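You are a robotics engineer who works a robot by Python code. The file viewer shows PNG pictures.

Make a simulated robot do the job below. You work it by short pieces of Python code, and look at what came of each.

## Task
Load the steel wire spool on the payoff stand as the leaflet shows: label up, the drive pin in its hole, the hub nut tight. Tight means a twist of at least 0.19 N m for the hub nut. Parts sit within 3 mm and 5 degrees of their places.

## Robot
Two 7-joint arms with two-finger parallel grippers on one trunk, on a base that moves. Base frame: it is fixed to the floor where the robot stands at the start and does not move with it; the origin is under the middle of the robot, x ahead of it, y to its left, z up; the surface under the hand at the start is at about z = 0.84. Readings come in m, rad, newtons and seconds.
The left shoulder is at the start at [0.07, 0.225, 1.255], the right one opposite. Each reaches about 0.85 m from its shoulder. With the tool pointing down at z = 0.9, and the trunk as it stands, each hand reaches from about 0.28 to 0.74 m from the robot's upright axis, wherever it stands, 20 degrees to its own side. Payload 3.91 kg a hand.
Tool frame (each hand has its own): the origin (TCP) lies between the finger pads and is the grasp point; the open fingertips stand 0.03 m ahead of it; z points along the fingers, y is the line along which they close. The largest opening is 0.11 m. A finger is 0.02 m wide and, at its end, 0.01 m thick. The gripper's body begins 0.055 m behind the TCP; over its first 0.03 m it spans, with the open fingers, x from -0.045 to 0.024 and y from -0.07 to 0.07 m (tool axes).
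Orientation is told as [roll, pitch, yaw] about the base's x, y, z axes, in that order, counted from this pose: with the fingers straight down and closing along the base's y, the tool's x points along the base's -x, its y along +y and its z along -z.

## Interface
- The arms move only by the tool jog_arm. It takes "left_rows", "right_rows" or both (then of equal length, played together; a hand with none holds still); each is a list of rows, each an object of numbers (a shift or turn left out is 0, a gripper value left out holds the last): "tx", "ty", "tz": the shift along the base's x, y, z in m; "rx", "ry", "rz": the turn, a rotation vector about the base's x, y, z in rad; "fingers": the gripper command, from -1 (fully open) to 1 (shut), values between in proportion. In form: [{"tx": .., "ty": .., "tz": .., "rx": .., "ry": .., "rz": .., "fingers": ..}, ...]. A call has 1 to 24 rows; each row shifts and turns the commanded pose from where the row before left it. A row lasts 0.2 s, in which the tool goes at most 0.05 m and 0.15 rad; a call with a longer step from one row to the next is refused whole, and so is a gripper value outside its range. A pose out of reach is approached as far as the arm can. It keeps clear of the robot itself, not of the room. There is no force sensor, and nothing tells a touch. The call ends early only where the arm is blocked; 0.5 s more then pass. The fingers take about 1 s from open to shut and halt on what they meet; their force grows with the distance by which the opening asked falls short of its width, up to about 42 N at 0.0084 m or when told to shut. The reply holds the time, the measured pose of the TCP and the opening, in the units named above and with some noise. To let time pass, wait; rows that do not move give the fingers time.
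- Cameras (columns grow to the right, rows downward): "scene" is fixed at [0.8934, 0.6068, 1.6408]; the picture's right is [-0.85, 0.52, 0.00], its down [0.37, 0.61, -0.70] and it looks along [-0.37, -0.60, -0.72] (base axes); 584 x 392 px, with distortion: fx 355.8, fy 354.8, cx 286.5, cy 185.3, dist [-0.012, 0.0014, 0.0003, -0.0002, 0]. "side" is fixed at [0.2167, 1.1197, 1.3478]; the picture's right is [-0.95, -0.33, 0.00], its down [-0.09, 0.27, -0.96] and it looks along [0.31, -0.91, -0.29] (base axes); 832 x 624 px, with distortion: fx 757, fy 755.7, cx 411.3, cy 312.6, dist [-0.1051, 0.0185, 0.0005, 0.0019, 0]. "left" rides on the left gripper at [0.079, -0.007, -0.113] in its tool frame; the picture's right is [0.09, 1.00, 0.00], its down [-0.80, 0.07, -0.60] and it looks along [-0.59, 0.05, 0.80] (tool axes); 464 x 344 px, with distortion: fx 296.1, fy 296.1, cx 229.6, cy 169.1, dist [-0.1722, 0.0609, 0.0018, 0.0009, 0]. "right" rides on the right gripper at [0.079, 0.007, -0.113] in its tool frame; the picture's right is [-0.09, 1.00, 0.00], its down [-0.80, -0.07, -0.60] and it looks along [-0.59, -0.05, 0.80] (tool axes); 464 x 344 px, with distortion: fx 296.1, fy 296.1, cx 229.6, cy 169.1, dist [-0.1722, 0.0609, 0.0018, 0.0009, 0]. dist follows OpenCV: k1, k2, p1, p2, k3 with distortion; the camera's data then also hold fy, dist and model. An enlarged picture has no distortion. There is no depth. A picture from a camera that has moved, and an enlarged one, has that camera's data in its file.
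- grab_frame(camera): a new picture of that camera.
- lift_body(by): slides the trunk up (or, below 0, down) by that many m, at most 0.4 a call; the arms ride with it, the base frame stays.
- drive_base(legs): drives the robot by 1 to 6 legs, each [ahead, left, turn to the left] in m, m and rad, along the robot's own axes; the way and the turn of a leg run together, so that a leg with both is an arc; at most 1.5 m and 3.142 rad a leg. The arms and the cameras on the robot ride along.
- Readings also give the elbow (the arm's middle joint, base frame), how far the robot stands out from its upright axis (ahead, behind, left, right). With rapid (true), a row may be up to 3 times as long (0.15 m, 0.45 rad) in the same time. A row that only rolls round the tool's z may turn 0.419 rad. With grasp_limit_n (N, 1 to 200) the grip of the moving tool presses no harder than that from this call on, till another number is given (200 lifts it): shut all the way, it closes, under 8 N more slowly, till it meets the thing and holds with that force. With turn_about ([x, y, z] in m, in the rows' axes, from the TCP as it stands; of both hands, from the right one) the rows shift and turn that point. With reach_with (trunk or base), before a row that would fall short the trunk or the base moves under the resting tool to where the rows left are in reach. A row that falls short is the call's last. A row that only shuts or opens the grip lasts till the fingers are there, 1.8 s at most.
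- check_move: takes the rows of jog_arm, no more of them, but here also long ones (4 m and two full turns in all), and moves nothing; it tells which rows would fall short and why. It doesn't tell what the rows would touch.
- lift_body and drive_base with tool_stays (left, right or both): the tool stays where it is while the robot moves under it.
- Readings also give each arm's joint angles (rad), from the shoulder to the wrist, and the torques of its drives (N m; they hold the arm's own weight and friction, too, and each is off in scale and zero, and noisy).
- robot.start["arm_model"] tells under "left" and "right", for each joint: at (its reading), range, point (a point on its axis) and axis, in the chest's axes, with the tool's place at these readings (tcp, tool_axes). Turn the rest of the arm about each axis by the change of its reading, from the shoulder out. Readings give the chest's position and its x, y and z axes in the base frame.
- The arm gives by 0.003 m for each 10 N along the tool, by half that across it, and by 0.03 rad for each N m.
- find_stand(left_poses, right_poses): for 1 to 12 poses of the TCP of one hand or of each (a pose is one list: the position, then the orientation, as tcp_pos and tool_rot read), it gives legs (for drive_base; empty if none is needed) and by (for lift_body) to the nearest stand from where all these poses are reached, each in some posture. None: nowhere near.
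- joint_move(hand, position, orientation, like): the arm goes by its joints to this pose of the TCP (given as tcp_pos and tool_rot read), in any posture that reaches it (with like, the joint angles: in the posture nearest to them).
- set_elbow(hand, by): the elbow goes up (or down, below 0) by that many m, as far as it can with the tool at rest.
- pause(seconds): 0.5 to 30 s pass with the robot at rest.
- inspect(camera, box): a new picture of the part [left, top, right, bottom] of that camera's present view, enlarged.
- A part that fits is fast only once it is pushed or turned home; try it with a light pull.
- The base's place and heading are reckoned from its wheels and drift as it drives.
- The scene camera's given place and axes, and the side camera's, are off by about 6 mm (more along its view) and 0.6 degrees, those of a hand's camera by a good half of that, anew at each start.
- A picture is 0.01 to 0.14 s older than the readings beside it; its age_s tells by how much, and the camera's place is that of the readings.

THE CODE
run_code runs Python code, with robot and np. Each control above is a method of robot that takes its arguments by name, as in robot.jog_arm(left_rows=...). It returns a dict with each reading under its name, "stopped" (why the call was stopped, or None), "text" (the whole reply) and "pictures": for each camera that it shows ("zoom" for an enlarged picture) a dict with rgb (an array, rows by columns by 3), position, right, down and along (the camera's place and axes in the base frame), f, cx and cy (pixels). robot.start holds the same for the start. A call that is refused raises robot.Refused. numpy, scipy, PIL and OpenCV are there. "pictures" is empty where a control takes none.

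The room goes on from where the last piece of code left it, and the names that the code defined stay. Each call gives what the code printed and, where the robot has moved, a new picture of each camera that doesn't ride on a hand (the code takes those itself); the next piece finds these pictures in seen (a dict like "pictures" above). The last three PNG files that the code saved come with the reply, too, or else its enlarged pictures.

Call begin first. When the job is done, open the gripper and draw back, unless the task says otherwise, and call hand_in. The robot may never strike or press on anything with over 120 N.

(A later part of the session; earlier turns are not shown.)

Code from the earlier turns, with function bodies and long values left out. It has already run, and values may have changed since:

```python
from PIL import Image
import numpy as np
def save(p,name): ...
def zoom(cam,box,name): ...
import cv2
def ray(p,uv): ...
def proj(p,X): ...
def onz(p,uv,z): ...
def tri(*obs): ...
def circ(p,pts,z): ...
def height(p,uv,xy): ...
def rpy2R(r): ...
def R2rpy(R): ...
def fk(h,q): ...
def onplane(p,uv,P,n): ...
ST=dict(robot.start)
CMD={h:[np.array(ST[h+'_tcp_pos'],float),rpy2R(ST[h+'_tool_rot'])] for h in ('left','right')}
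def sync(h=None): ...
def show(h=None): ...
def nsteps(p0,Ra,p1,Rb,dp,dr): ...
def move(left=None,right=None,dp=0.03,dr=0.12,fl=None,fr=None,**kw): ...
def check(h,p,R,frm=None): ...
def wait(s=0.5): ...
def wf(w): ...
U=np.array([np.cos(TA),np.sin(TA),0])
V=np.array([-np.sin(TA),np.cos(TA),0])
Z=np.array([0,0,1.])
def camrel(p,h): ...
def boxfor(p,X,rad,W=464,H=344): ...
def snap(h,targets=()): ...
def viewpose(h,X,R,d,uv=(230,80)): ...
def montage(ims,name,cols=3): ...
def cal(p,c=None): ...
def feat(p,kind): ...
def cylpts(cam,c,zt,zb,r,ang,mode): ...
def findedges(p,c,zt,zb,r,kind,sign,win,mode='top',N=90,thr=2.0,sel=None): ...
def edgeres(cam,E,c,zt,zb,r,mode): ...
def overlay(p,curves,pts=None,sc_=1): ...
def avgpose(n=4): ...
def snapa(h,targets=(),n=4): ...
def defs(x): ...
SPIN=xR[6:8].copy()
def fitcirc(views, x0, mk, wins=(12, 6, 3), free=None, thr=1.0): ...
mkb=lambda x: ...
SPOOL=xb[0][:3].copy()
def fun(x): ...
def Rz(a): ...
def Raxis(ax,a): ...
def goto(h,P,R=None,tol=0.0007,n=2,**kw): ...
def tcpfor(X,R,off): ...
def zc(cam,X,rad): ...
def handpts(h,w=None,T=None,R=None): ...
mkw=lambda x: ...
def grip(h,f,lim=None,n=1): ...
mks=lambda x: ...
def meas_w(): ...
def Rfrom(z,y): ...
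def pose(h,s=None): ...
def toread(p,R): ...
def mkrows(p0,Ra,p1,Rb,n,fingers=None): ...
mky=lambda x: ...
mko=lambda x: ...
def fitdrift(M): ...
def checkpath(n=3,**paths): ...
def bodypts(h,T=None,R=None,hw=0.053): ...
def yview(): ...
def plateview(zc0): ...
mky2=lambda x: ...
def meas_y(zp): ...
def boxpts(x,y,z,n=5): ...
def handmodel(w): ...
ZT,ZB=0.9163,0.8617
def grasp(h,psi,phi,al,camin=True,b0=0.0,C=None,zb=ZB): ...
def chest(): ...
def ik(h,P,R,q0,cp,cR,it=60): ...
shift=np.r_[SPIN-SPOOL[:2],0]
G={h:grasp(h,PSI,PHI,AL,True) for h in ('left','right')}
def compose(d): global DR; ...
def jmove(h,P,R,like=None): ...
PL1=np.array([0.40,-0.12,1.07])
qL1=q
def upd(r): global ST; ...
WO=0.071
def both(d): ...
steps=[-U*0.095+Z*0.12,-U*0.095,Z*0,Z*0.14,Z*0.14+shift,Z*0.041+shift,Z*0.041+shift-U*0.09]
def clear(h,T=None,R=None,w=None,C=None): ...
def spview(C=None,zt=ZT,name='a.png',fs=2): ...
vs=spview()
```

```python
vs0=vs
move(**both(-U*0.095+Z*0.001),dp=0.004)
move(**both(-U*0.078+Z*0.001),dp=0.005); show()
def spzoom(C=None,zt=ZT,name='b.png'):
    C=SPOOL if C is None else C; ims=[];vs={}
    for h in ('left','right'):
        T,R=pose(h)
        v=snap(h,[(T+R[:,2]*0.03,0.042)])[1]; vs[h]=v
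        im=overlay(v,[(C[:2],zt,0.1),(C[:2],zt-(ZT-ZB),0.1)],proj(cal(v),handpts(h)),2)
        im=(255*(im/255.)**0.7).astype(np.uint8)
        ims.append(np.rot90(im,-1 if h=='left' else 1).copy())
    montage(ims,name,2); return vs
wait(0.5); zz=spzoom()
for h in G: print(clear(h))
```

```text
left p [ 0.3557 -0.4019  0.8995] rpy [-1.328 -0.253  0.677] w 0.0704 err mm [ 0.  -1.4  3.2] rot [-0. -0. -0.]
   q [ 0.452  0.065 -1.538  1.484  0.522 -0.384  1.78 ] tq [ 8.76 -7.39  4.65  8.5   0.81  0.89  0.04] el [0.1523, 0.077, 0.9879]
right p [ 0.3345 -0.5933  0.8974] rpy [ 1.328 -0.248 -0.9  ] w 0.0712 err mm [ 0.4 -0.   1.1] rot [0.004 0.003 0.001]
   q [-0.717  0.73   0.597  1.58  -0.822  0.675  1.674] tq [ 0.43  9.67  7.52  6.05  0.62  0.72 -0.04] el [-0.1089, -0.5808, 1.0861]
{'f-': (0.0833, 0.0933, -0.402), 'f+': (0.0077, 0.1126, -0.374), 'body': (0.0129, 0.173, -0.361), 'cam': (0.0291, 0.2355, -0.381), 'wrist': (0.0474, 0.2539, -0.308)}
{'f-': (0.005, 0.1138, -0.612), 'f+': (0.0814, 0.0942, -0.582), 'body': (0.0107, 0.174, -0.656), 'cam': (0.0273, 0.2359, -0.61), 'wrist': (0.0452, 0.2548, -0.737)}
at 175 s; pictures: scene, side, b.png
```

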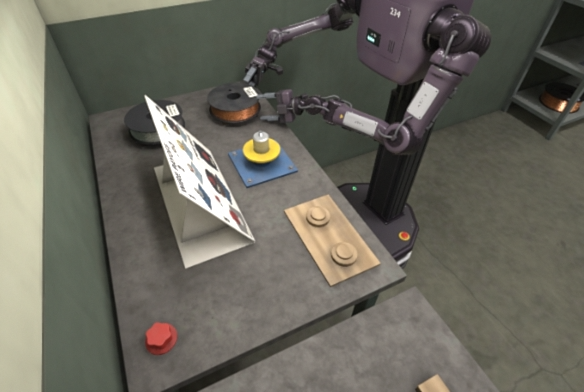

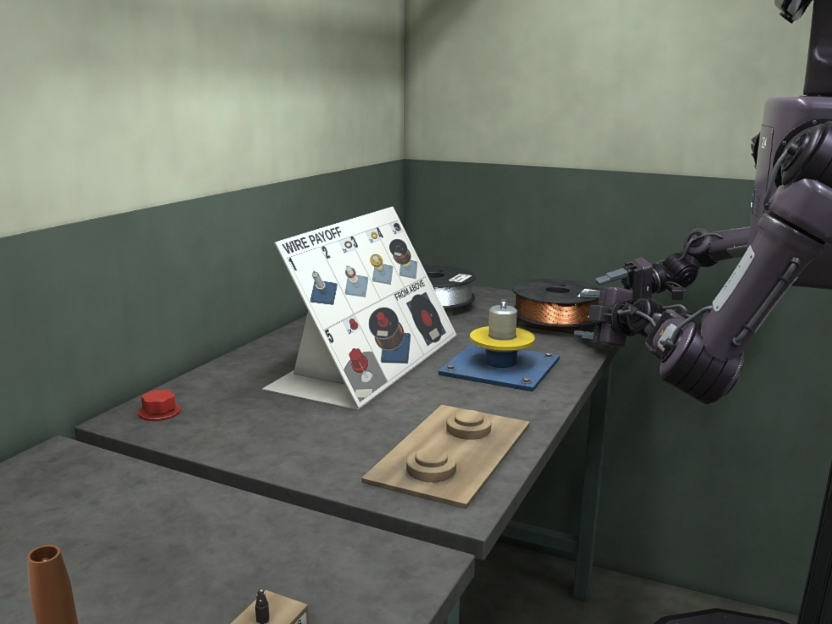

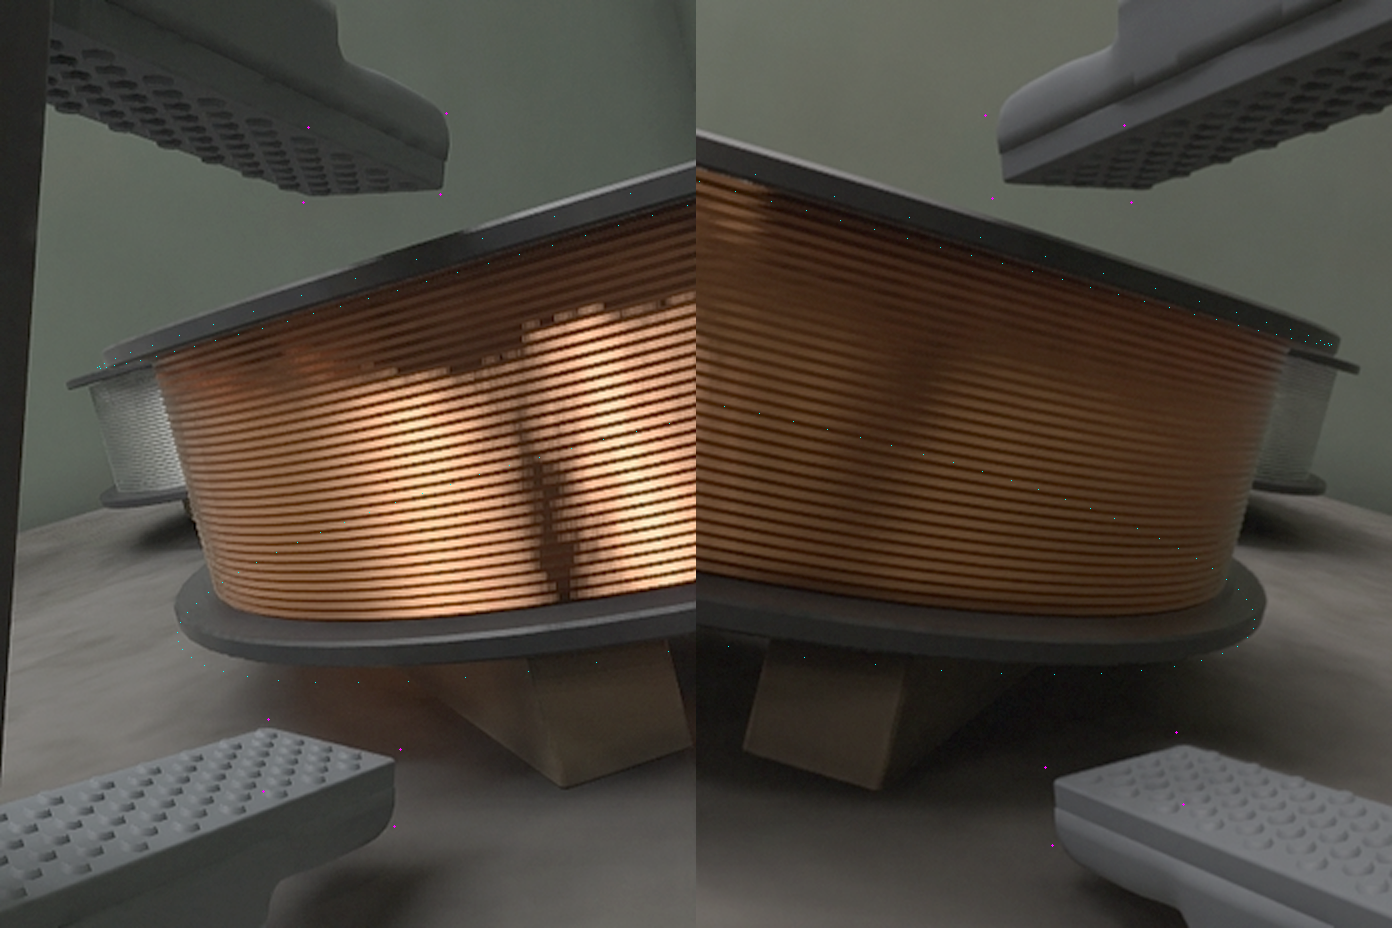

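```python
def hshift(dl=None,dr_=None,dp=0.005):
    return move(left=None if dl is None else (CMD['left'][0]+dl,None),right=None if dr_ is None else (CMD['right'][0]+dr_,None),dp=dp)
hshift(U*0.04,U*0.04+Z*0.001); show()
wait(0.5); zz=spzoom(zt=ZT+0.0025,name='a.png')
e=[np.linalg.norm(pose(h)[0]-CMD[h][0]) for h in G]; print(e)
if max(e)<0.005:
    hshift(U*0.038,U*0.038); show()
    wait(0.5); zz=spzoom(zt=ZT+0.0025,name='b.png')
for h in G: print(clear(h))
save(zc('scene',SPOOL,0.17),'c.png')
```

```text
left p [ 0.3959 -0.4064  0.8977] rpy [-1.33  -0.254  0.677] w 0.0704 err mm [ 0.5 -1.4  1.4] rot [-0.001 -0.002 -0.001]
   q [ 0.508  0.033 -1.48   1.393  0.429 -0.354  1.85 ] tq [ 9.78 -7.63  4.72  8.18  1.    0.77 -0.05] el [0.1666, 0.0698, 0.9951]
right p [ 0.3727 -0.5984  0.8973] rpy [ 1.33  -0.251 -0.9  ] w 0.0712 err mm [-1.1 -0.7  0. ] rot [ 0.003 -0.001  0.002]
   q [-0.583  0.784  0.511  1.508 -0.81   0.644  1.703] tq [ 2.37 11.21  7.51  6.27  0.65  0.74  0.  ] el [-0.0794, -0.5929, 1.0737]
[np.float64(0.0017755873613905), np.float64(0.0014129148070719363)]
left p [ 0.4327 -0.4091  0.8982] rpy [-1.329 -0.253  0.676] w 0.0704 err mm [-0.5  0.1  1.9] rot [-0.001 -0.001 -0.002]
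   q [ 0.559 -0.003 -1.431  1.29   0.351 -0.312  1.908] tq [11.57 -8.82  5.49  7.73  1.13  0.89  0.01] el [0.1809, 0.0597, 1.0018]
right p [ 0.4109 -0.6009  0.8974] rpy [ 1.329 -0.253 -0.902] w 0.0712 err mm [-0.7  1.1  0.1] rot [ 0.001 -0.001 -0.   ]
   q [-0.429  0.833  0.403  1.412 -0.801  0.628  1.721] tq [ 3.79 12.28  6.99  6.44  0.77  0.79  0.02] el [-0.0435, -0.5975, 1.0709]
{'f-': (0.082, 0.0555, -0.4), 'f+': (0.0065, 0.0829, -0.372), 'body': (0.0116, 0.1199, -0.359), 'cam': (0.0277, 0.1701, -0.379), 'wrist': (0.046, 0.2014, -0.306)}
{'f-': (0.005, 0.082, -0.611), 'f+': (0.0813, 0.0544, -0.581), 'body': (0.0105, 0.1198, -0.655), 'cam': (0.0267, 0.1703, -0.609), 'wrist': (0.0449, 0.2013, -0.736)}
at 180 s; pictures: scene, side, a.png, b.png, c.png
```

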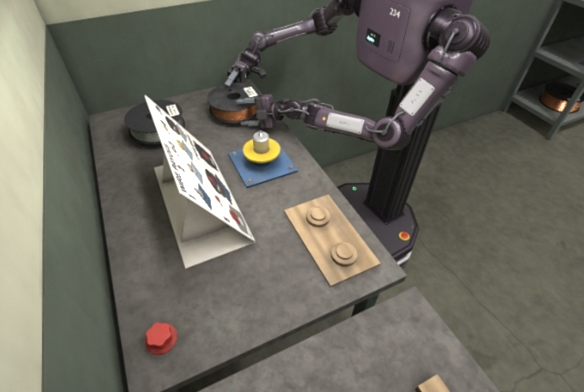

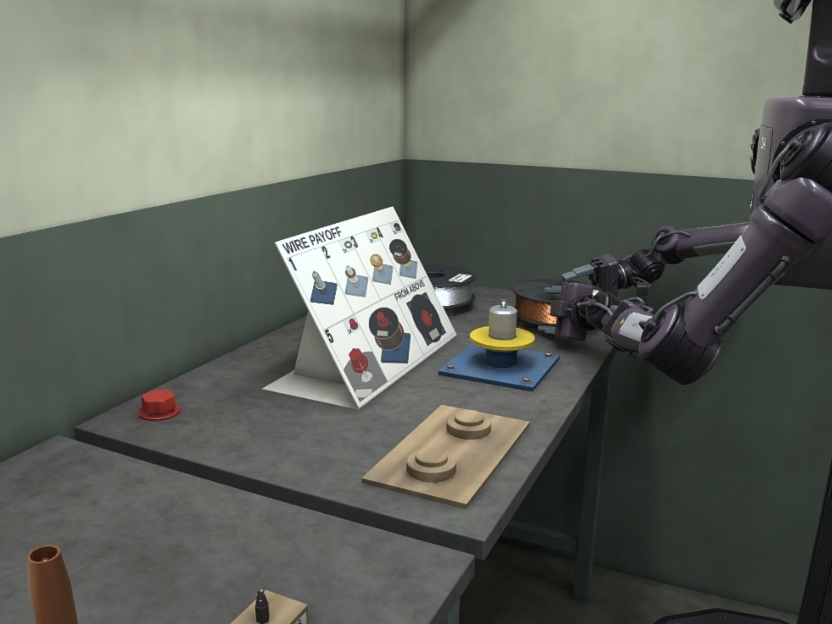

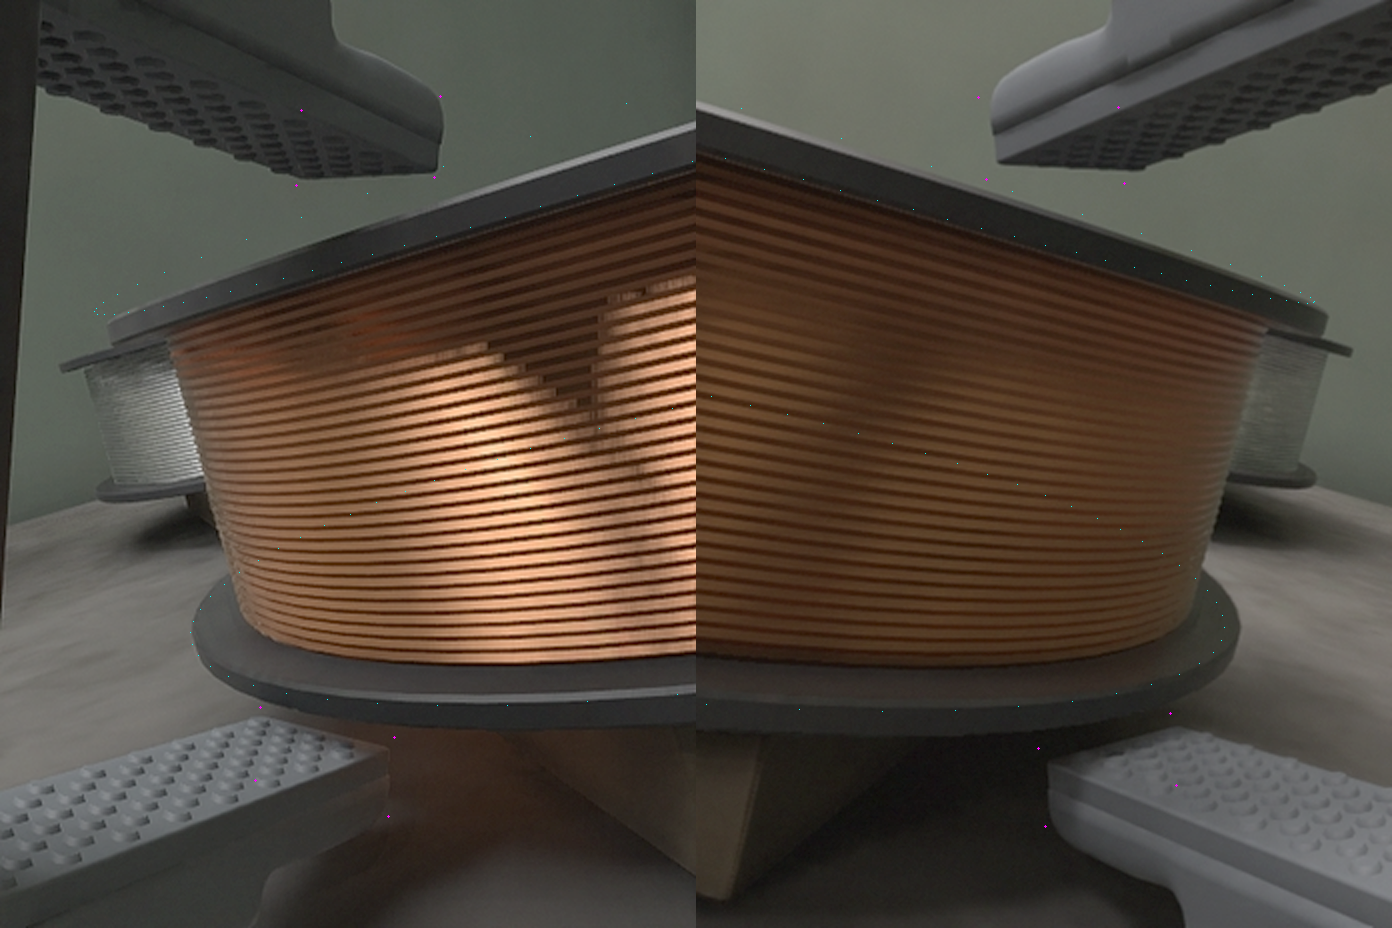

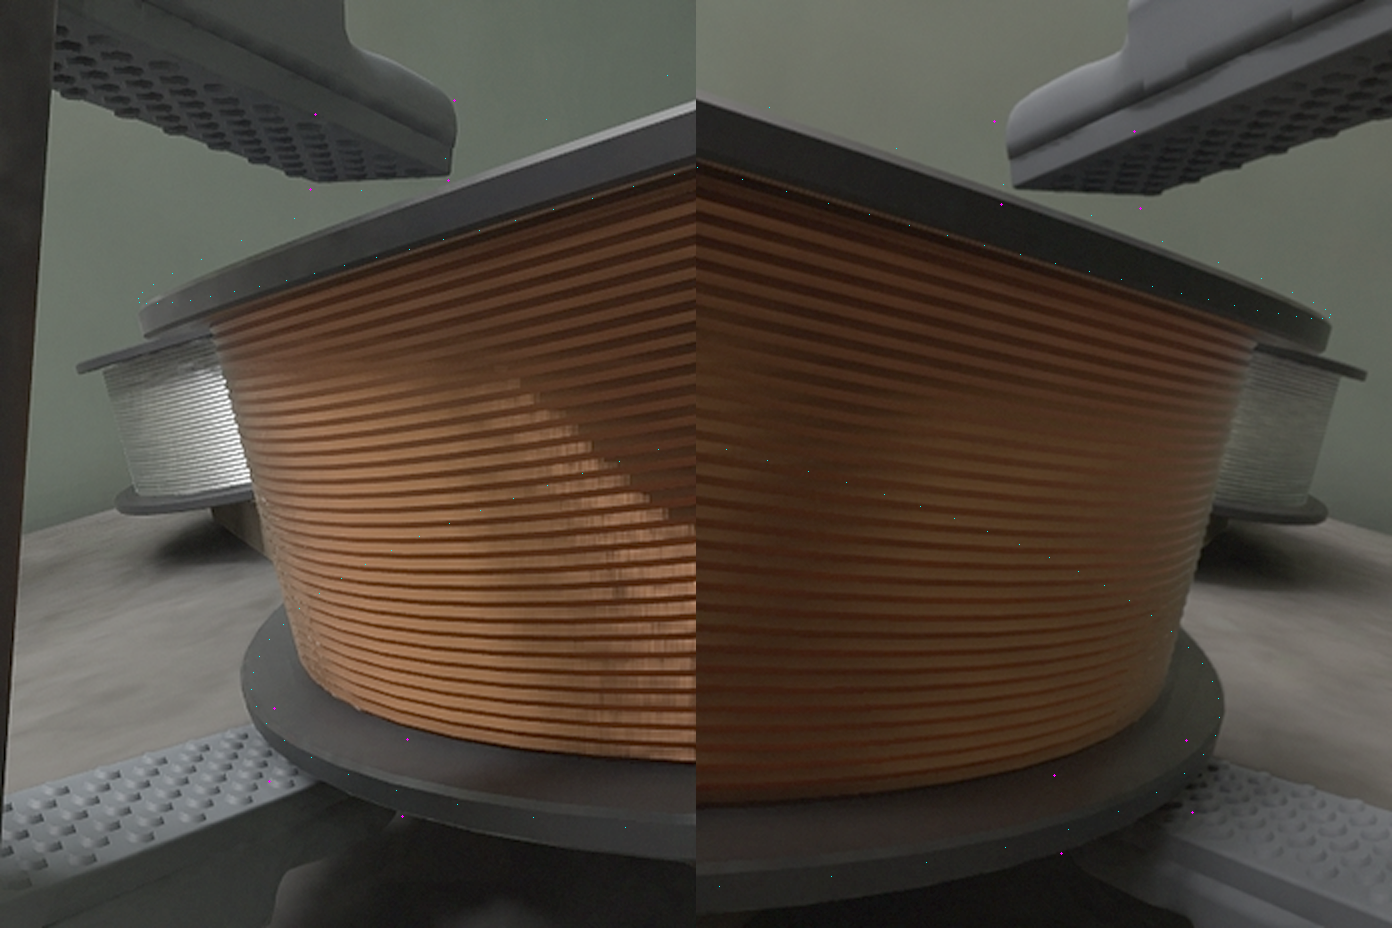

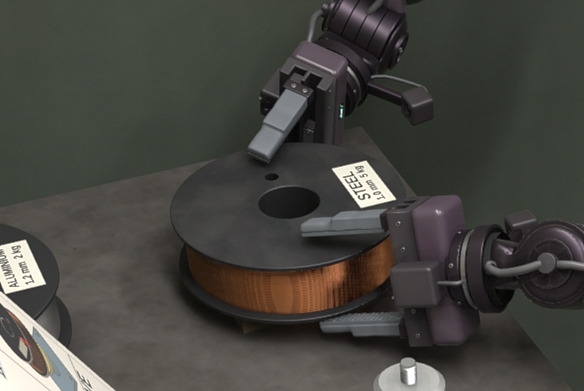

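```python
def spool_scene(C,zt,tilt=False):
    z=zc('scene',np.r_[C[:2],zt],0.115)
    xb=fitcirc([z],[C[0],C[1],zt,0.027],mkb,(12,6,3),free=[0,1])
    xh=fitcirc([z],[*(xb[0][:2]-0.045*V[:2]),zt,0.0061],mkb,(6,4,3),free=[0,1])
    d=xh[0][:2]-xb[0][:2]
    print('bore',xb,'hole r',round(np.linalg.norm(d),4),'az',round(np.degrees(np.arctan2(d[1],d[0])),2),xh[1:])
    im=overlay(z,[(xb[0][:2],zt,0.027),(xb[0][:2],zt,0.1),(xh[0][:2],zt,0.0061)],None,2)
    return xb[0],xh[0],im,z
b0,h0,im,_=spool_scene(SPOOL,ZT)
r=upd(robot.jog_arm(left_rows=[dict(fingers=1)],right_rows=[dict(fingers=1)],grasp_limit_n=25)); wait(0.5); show()
r=upd(robot.jog_arm(left_rows=[dict(fingers=1,tz=0.001)]*2,right_rows=[dict(fingers=1,tz=0.001)]*2,grasp_limit_n=200))
for h in G: CMD[h][0]=CMD[h][0]+Z*0.002
wait(1); show()
b1,h1,im,_=spool_scene(SPOOL,ZT); Image.fromarray(im).save('a.png')
zz=spzoom(name='b.png')
for h in G: print(clear(h))
```

```text
bore (array([ 0.4373, -0.5078,  0.9163,  0.027 ]), 1.47, 90) hole r 0.045 az -96.17 (0.25, 90)
left p [ 0.4331 -0.4076  0.8963] rpy [-1.332 -0.249  0.681] w 0.0647 err mm [-0.1  1.6  0. ] rot [-0.006  0.     0.003]
   q [ 0.553  0.    -1.431  1.292  0.356 -0.304  1.909] tq [ 13.28 -10.     6.07   9.73   1.43   1.34  -0.33] el [0.1781, 0.0594, 1.0017]
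right p [ 0.4128 -0.6019  0.8958] rpy [ 1.335 -0.241 -0.906] w 0.0647 err mm [ 1.2  0.1 -1.5] rot [ 0.014  0.002 -0.003]
   q [-0.429  0.829  0.403  1.408 -0.805  0.634  1.723] tq [ 8.23 15.08 10.8  11.34  1.76  2.52 -0.27] el [-0.0432, -0.6026, 1.071]
left p [ 0.4331 -0.4076  0.8962] rpy [-1.332 -0.247  0.681] w 0.0645 err mm [-0.1  1.6 -2.1] rot [-0.007  0.002  0.003]
   q [ 0.552  0.005 -1.429  1.299  0.358 -0.304  1.909] tq [ 14.31 -12.08   6.93  10.89   1.51   1.81  -0.32] el [0.1792, 0.0611, 1.0039]
right p [ 0.413  -0.6022  0.8958] rpy [ 1.33  -0.23  -0.898] w 0.0643 err mm [ 1.4 -0.2 -3.5] rot [0.019 0.012 0.004]
   q [-0.429  0.833  0.405  1.41  -0.812  0.635  1.73 ] tq [13.93 17.23 13.95 14.41  2.88  3.88 -0.4 ] el [-0.0446, -0.6018, 1.0722]
bore (array([ 0.4373, -0.5078,  0.9163,  0.027 ]), 1.48, 90) hole r 0.045 az -96.19 (0.25, 90)
{'f-': (0.0773, 0.0583, -0.397), 'f+': (0.0071, 0.0833, -0.372), 'body': (0.0092, 0.1217, -0.357), 'cam': (0.0259, 0.1714, -0.378), 'wrist': (0.0434, 0.2031, -0.305)}
{'f-': (0.0067, 0.0812, -0.61), 'f+': (0.077, 0.057, -0.584), 'body': (0.0092, 0.1198, -0.656), 'cam': (0.0275, 0.1695, -0.611), 'wrist': (0.0435, 0.2012, -0.738)}
at 184 s; pictures: scene, side, a.png, b.png
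```

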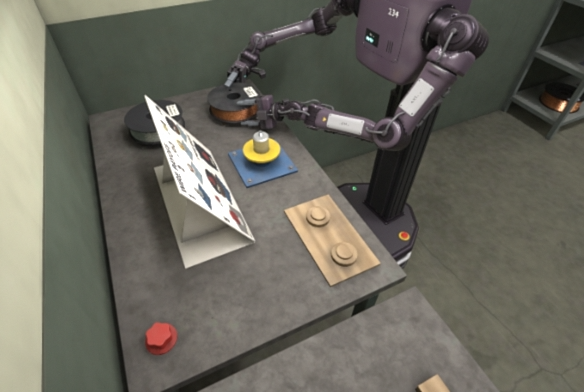

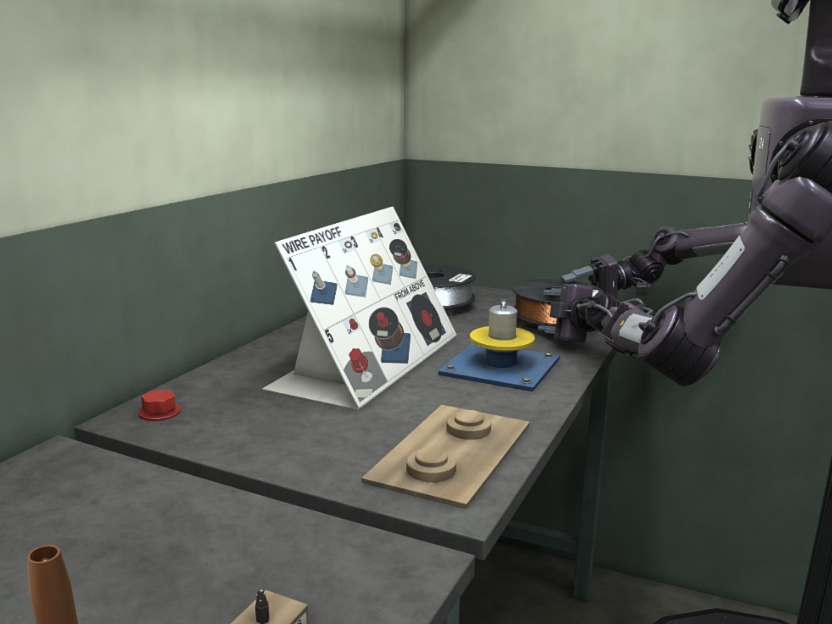

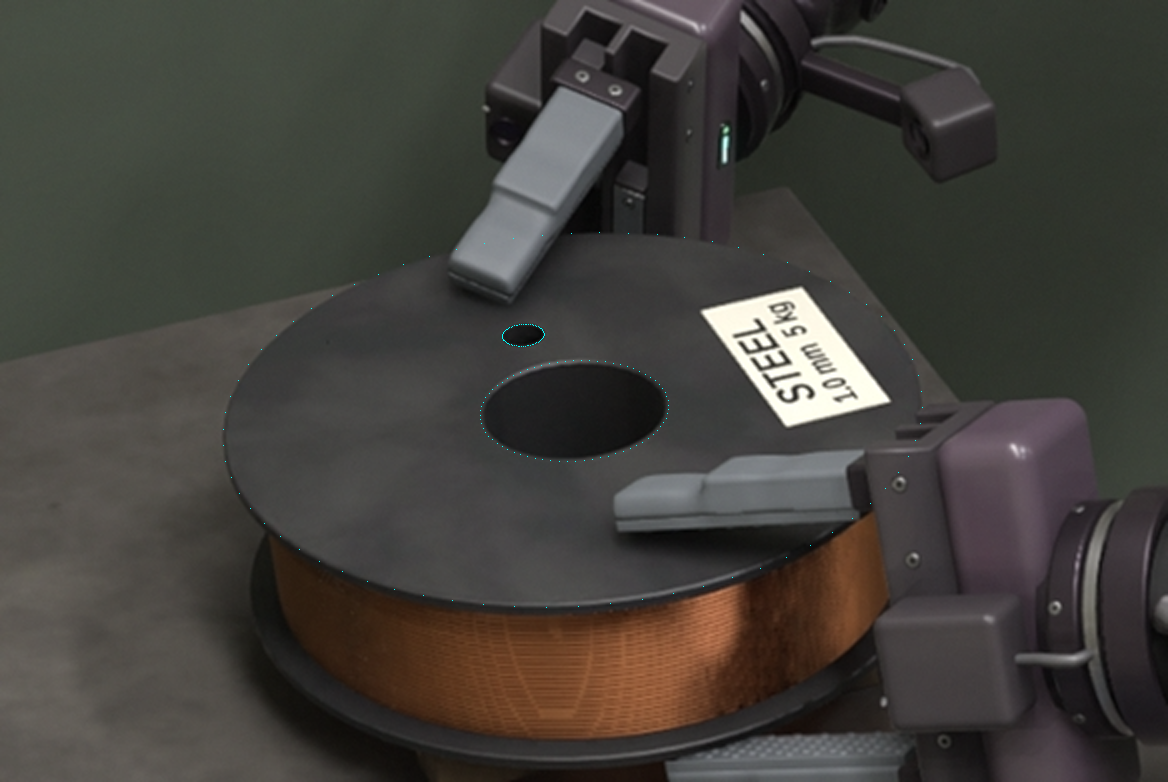

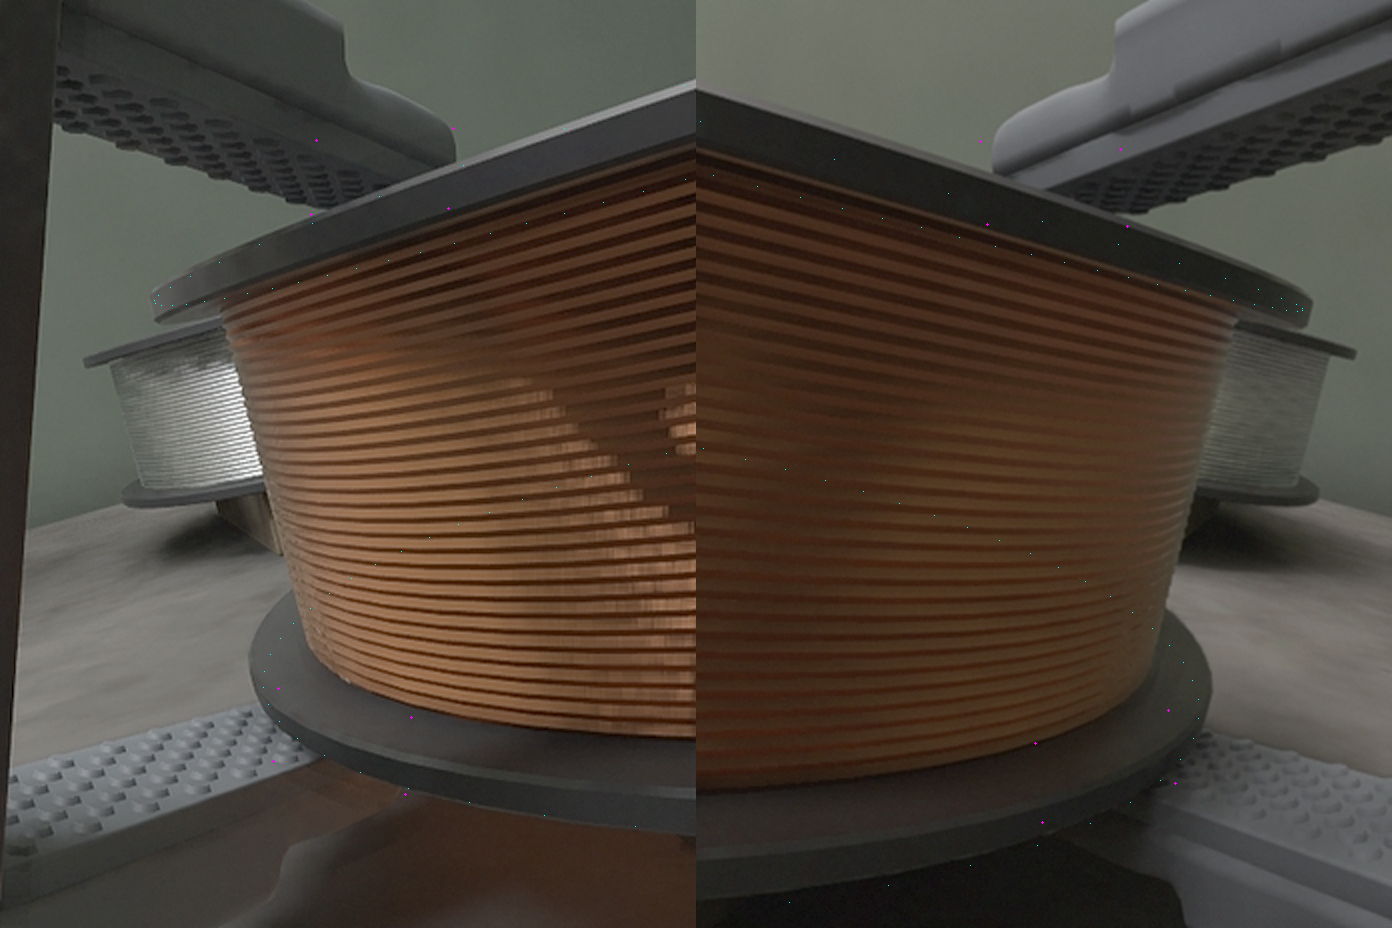

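```python
def wrench(h,tq0,q=None):
    q=ST[h+'_joint angles']; cp,cR=chest(); p,Rm,pts,axs=fk(h,q)
    J=np.r_[np.cross(axs,p-pts).T,axs.T]
    w=np.linalg.lstsq(J.T,np.array(ST[h+'_joint torques'])-tq0,rcond=None)[0]
    F=cR@w[:3]; M_=cR@w[3:]
    return np.round([F@U,F@V,F[2]],1),np.round([M_@U,M_@V,M_[2]],2)
TQ0={'left':np.array([11.57,-8.82,5.49,7.73,1.13,0.89,0.01]),'right':np.array([3.79,12.28,6.99,6.44,0.77,0.79,0.02])}
for h in G: print(h,wrench(h,TQ0[h]))
hshift(Z*0.005,Z*0.0035,dp=0.001)
for h in G: print(h,wrench(h,TQ0[h]))
hshift(Z*0.007,Z*0.007,dp=0.0015); show()
for h in G: print(h,wrench(h,TQ0[h]))
za=spzoom(zt=ZT+0.01,name='t.png')
wait(3); show()
zz=spzoom(zt=ZT+0.01,name='b.png')
for h in G: print(h,'image change',cv2.phaseCorrelate(feat(za[h],'gray').astype(np.float32),feat(zz[h],'gray').astype(np.float32)))
b1,h1,im,_=spool_scene(SPOOL,ZT+0.01); Image.fromarray(im).save('a.png')
save(zc('side',SPOOL,0.13),'t.png')
```

```text
left (array([-0.2, -0.6,  7.9]), array([ 0.52,  0.36, -0.25]))
right (array([ 5. ,  5.7, 22.4]), array([-0.96,  0.37, -0.43]))
left (array([-1.3,  0.6, 25.8]), array([ 1.02,  0.1 , -0.03]))
right (array([-6.5, 12.5, 33.9]), array([-2.35,  0.41, -3.25]))
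left p [ 0.4355 -0.4078  0.9084] rpy [-1.33  -0.233  0.677] w 0.0644 err mm [ 2.3  1.4 -1.9] rot [-0.014  0.014 -0.001]
   q [ 0.567  0.023 -1.429  1.347  0.346 -0.34   1.925] tq [ 22.54 -19.12  12.46  18.75   4.28   4.82  -0.59] el [0.1839, 0.065, 1.0058]
right p [ 0.413  -0.6046  0.9079] rpy [ 1.328 -0.221 -0.907] w 0.0639 err mm [ 1.4 -2.6 -1.9] rot [ 0.025  0.019 -0.006]
   q [-0.463  0.822  0.461  1.466 -0.824  0.602  1.766] tq [15.05 18.25 15.36 16.54  3.49  4.8  -0.76] el [-0.051, -0.598, 1.0716]
left (array([ 0.5,  0.6, 26.9]), array([ 0.56,  0.1 , -0.51]))
right (array([ 1. ,  7.9, 28.8]), array([-1.56,  0.15, -0.93]))
left p [ 0.4363 -0.4096  0.9072] rpy [-1.331 -0.236  0.673] w 0.0644 err mm [ 3.1 -0.4 -3.1] rot [-0.013  0.011 -0.005]
   q [ 0.569  0.023 -1.428  1.347  0.342 -0.339  1.925] tq [ 22.77 -18.99  12.84  18.91   4.66   4.77  -0.59] el [0.1878, 0.0653, 1.0047]
right p [ 0.4136 -0.6033  0.9086] rpy [ 1.328 -0.223 -0.907] w 0.0639 err mm [ 2.  -1.3 -1.2] rot [ 0.024  0.018 -0.006]
   q [-0.463  0.82   0.463  1.468 -0.824  0.602  1.766] tq [14.04 18.53 15.14 16.31  3.18  4.59 -0.84] el [-0.051, -0.598, 1.0716]
left image change ((-8.22214950450902, 6.927740665393401), 0.6365152774916755)
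right image change ((-0.036380987304966084, 0.4608597185019221), 0.24568317095438638)
bore (array([ 0.4378, -0.5122,  0.9263,  0.027 ]), 1.25, 90) hole r 0.0455 az -96.56 (0.25, 90)
at 190 s; pictures: scene, side, b.png, a.png, t.png
```

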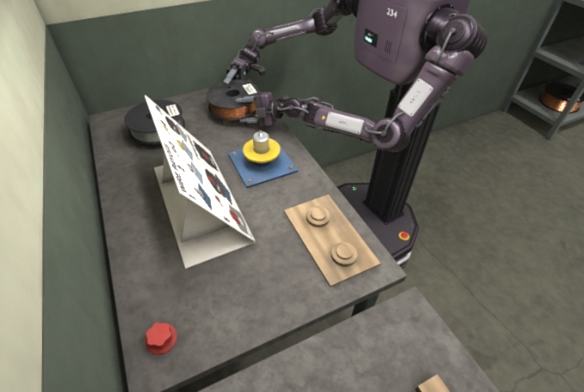

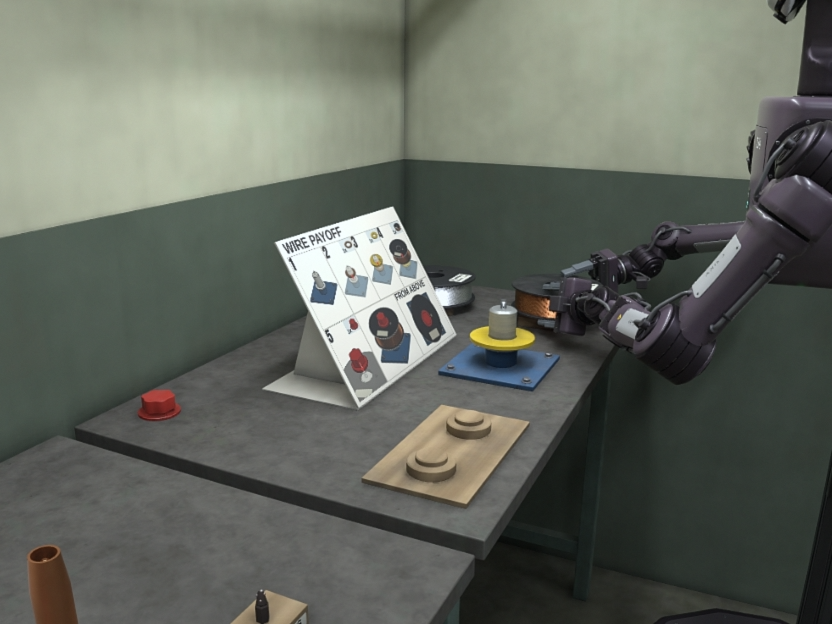

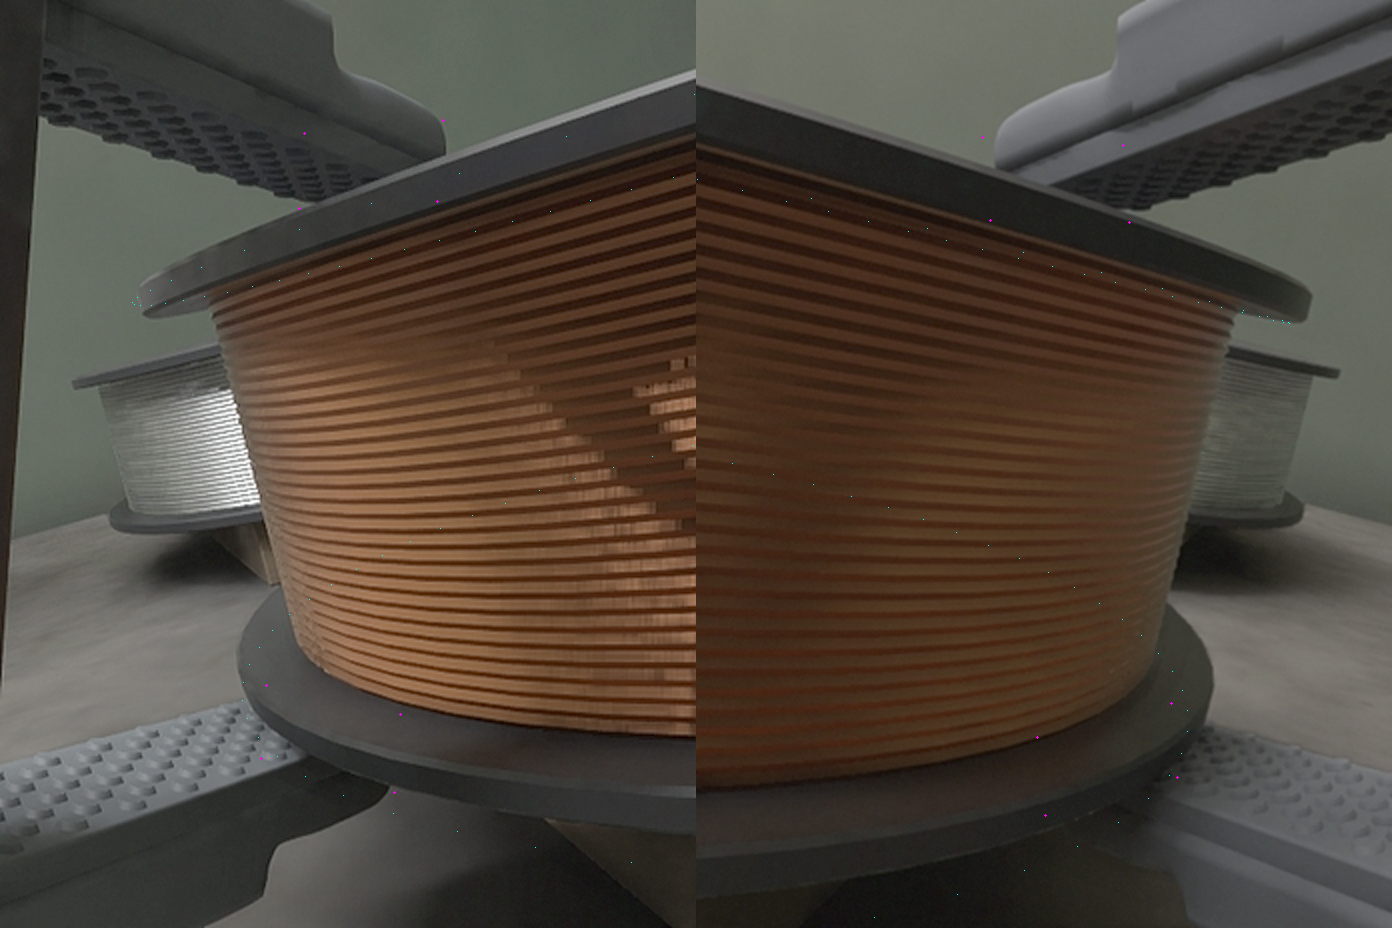

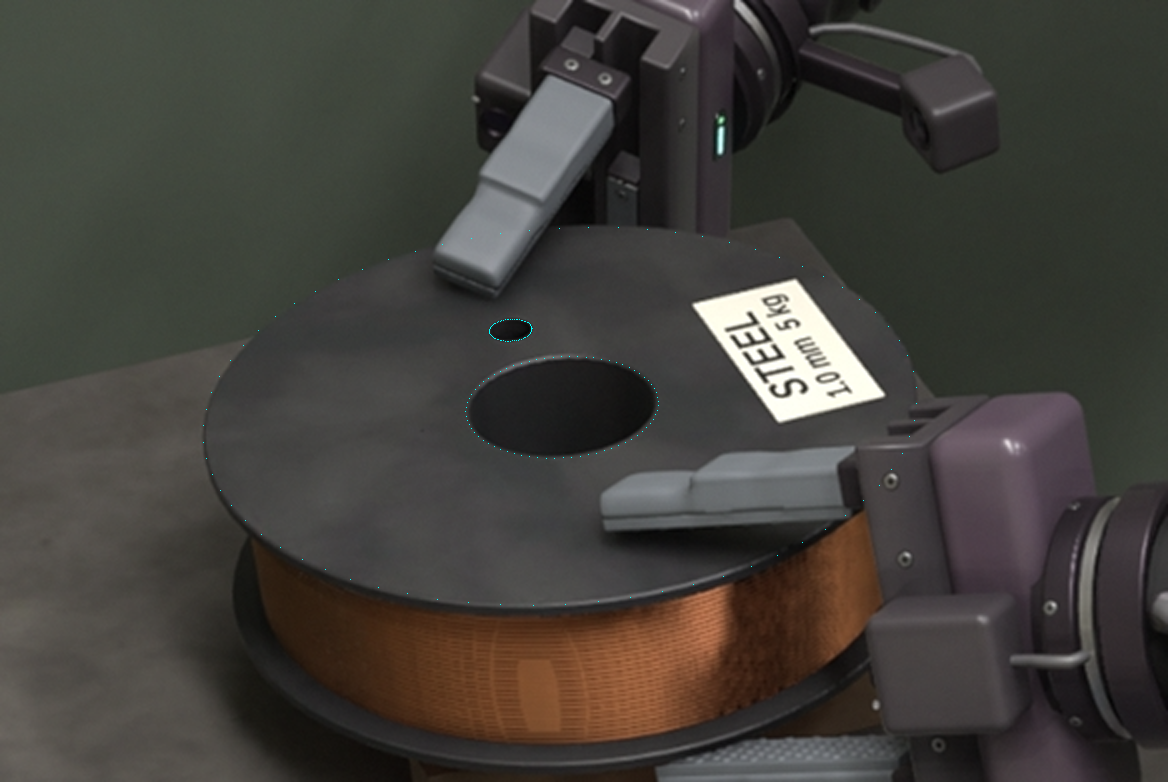

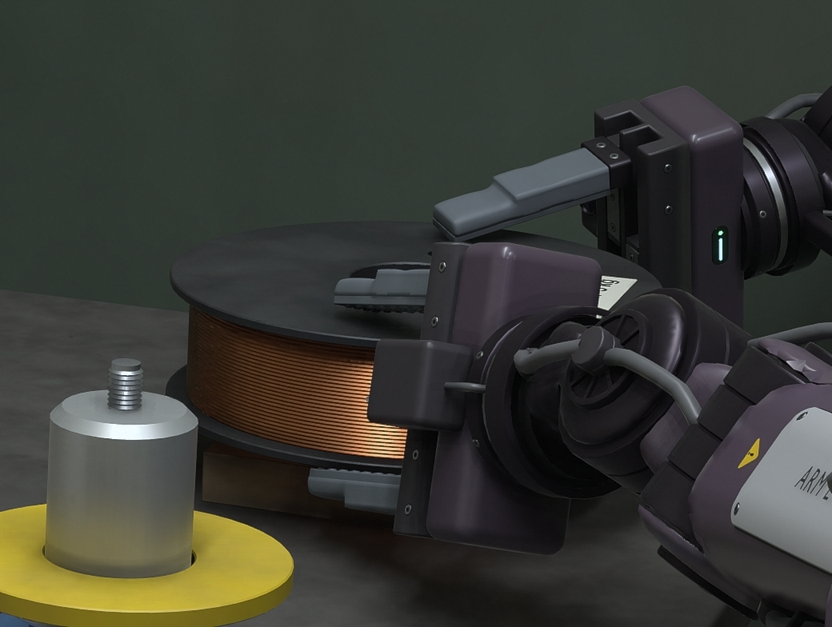

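```python
def smooth_both(d,n=24,rz=0.0,C=None):
    t=(np.arange(n+1))/n; s=t-np.sin(2*np.pi*t)/(2*np.pi)*0.8
    rows={}; ends={}
    for h in G:
        p0,Ra=CMD[h]; L=[]
        def at(si):
            Q=Rz(rz*si); c=np.zeros(3) if C is None else np.r_[C[:2],0]
            return c+Q@(p0-c)+np.array(d)*si,Q@Ra
        for a,b in zip(s[:-1],s[1:]): L+=mkrows(*at(a),*at(b),1)
        rows[h+'_rows']=L; ends[h]=list(at(1.0))
    r=upd(robot.jog_arm(**rows))
    if r.get('stopped'): print(r['text']); return False
    CMD.update(ends); return True
def gripims():
    return {h:robot.inspect(camera=h,box=[110,20,350,200])['pictures']['zoom'] for h in G}
def slip(ref):
    cur=gripims(); ims=[]
    for h in G:
        a=feat(ref[h],'red');b=feat(cur[h],'red'); 
        ims.append(np.rot90(np.clip(np.dstack([feat(ref[h],'gray'),feat(cur[h],'gray'),feat(cur[h],'gray')])*1.6,0,255),-1 if h=='left' else 1).copy())
    montage([cv2.resize(i,None,fx=1.5,fy=1.5) for i in ims],'b.png',2)
REF=gripims()
smooth_both(Z*0.13,20); show(); print(ST['stands out'],ST['chest position'])
slip(REF)
zt=ZT+0.141
b1,h1,im,_=spool_scene(SPOOL,zt); Image.fromarray(im).save('a.png')
for h in G: print(clear(h))
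```

```text
left p [ 0.4356 -0.4114  1.0398] rpy [-1.331 -0.236  0.676] w 0.0643 err mm [ 2.4 -2.2 -0.5] rot [-0.013  0.011 -0.002]
   q [ 0.661  0.047 -1.293  1.649  0.199 -0.648  1.925] tq [ 22.31 -16.97  14.15  19.17   3.97   4.66  -0.68] el [0.2086, 0.0754, 1.0199]
right p [ 0.4142 -0.6047  1.0389] rpy [ 1.327 -0.221 -0.907] w 0.0639 err mm [ 2.6 -2.7 -0.9] rot [ 0.025  0.02  -0.006]
   q [-0.557  0.84   0.808  1.749 -0.963  0.501  2.033] tq [13.33 17.46 16.18 14.48  5.11  4.08 -0.84] el [-0.0669, -0.607, 1.0883]
[0.512, 0.265, 0.279, 0.639] [-0.0393, -0.1552, 1.257]
bore (array([ 0.4379, -0.5145,  1.0573,  0.027 ]), 1.25, 90) hole r 0.0455 az -96.7 (0.25, 90)
{'f-': (0.2209, 0.0551, -0.4), 'f+': (0.1507, 0.0794, -0.376), 'body': (0.1531, 0.1174, -0.36), 'cam': (0.1707, 0.1672, -0.381), 'wrist': (0.1873, 0.1989, -0.307)}
{'f-': (0.1499, 0.0835, -0.612), 'f+': (0.2199, 0.0598, -0.587), 'body': (0.1526, 0.1204, -0.658), 'cam': (0.1718, 0.1691, -0.612), 'wrist': (0.1871, 0.2017, -0.739)}
at 194 s; pictures: scene, side, b.png, a.png
```

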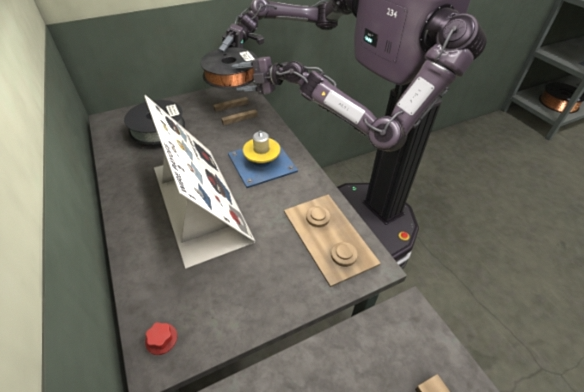

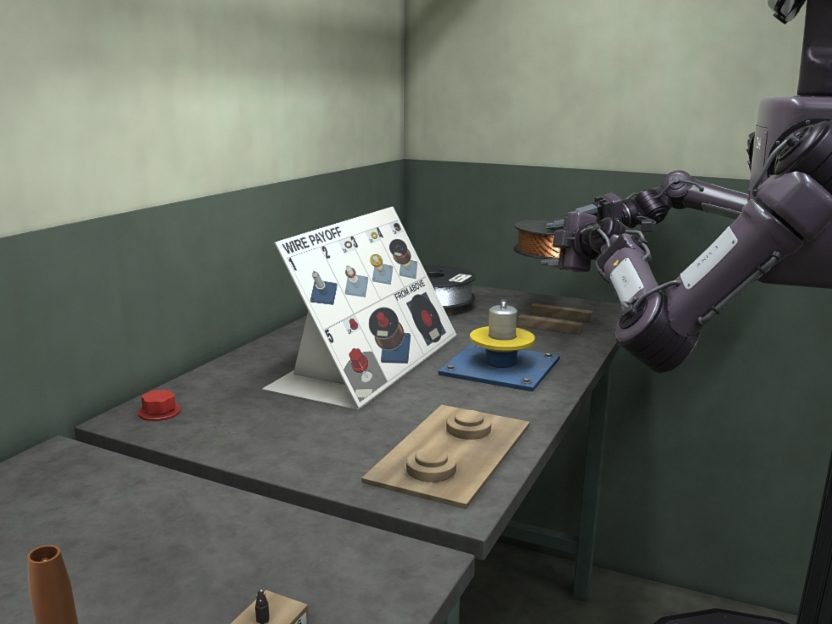

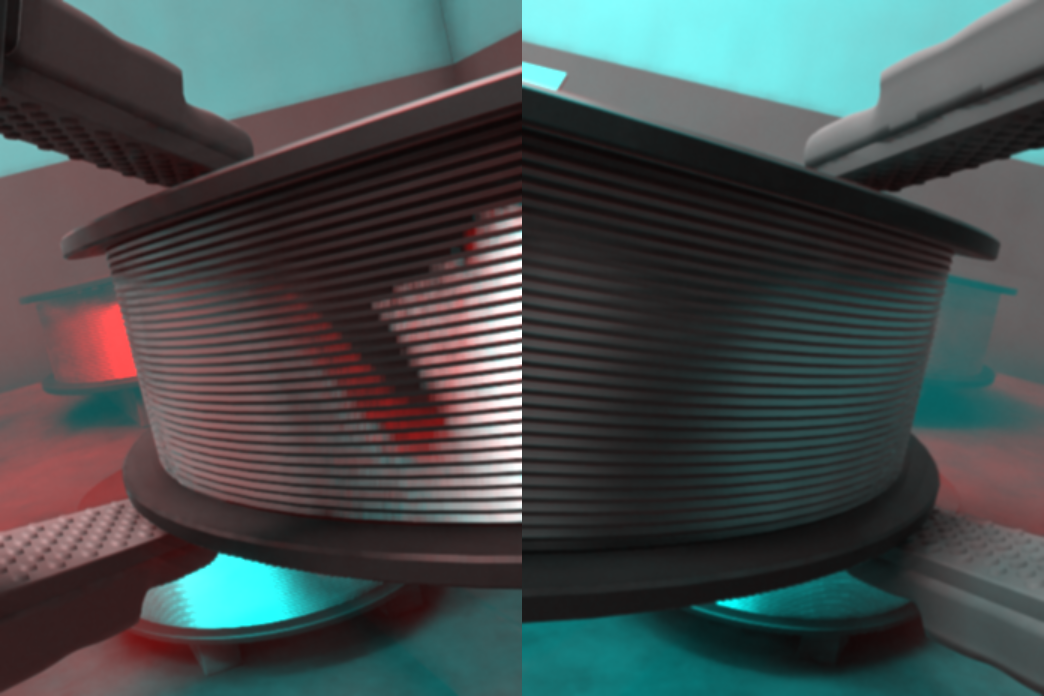

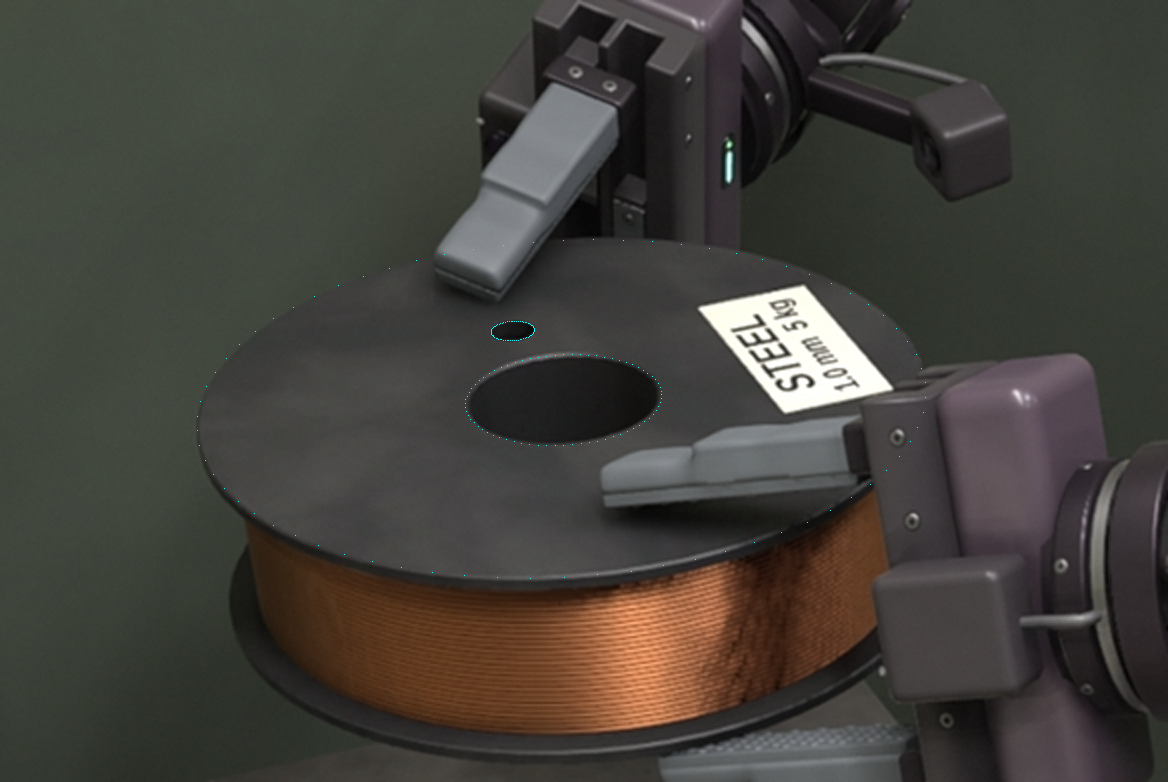

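```python
sh=shift-np.array([0.002,-0.002,0])
print(checkpath(n=6,left=[(CMD['left'][0]+sh,CMD['left'][1])],right=[(CMD['right'][0]+sh,CMD['right'][1])]))
ok=smooth_both(sh/2,20); show()
if ok: ok=smooth_both(sh/2,20); show()
print(ST['stands out'],ST['chest position'])
wait(0.5); slip(REF)
zt=ZT+0.143
b1,h1,im,_=spool_scene(np.r_[SPIN,zt],zt); Image.fromarray(im).save('a.png')
save(zc('side',np.r_[SPIN,0.99],0.12),'c.png')
```

```text
every row is in reach
left p [ 0.4616 -0.2522  1.0392] rpy [-1.325 -0.231  0.679] w 0.0643 err mm [ 2.  -1.8 -1.1] rot [-0.012  0.019  0.002]
   q [ 0.588  0.518 -1.091  1.976 -0.058 -0.524  2.121] tq [22.88 -9.61 16.45 18.91  4.86  4.73 -0.78] el [0.1788, 0.2127, 1.0373]
right p [ 0.4404 -0.4453  1.0387] rpy [ 1.33  -0.221 -0.907] w 0.0639 err mm [ 2.5 -2.1 -1.1] rot [ 0.027  0.018 -0.005]
   q [-0.449  0.684  0.513  2.107 -0.78   0.117  2.131] tq [14.25 10.81 11.37 19.37  5.77  3.61 -0.79] el [-0.0626, -0.5717, 1.0454]
left p [ 0.4879 -0.0903  1.04  ] rpy [-1.325 -0.224  0.679] w 0.0643 err mm [ 2.   1.3 -0.3] rot [-0.016  0.024  0.002]
   q [ 0.522  0.974 -0.895  2.063 -0.18  -0.176  2.349] tq [23.19 -1.38 18.74 15.89  6.51  3.71 -0.83] el [0.1187, 0.3156, 1.1056]
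right p [ 0.4673 -0.2853  1.0396] rpy [ 1.331 -0.224 -0.905] w 0.0639 err mm [ 3.  -1.  -0.2] rot [ 0.025  0.015 -0.003]
   q [-0.187  0.539  0.002  2.21  -0.572 -0.321  2.019] tq [18.46  2.31  8.02 23.53  4.39  4.1  -0.71] el [-0.0067, -0.5269, 1.0005]
[0.564, 0.265, 0.542, 0.452] [-0.0382, -0.1481, 1.2561]
bore (array([ 0.4919, -0.1936,  1.0593,  0.027 ]), 1.12, 90) hole r 0.0453 az -95.72 (0.24, 90)
at 204 s; pictures: scene, side, b.png, a.png, c.png
```

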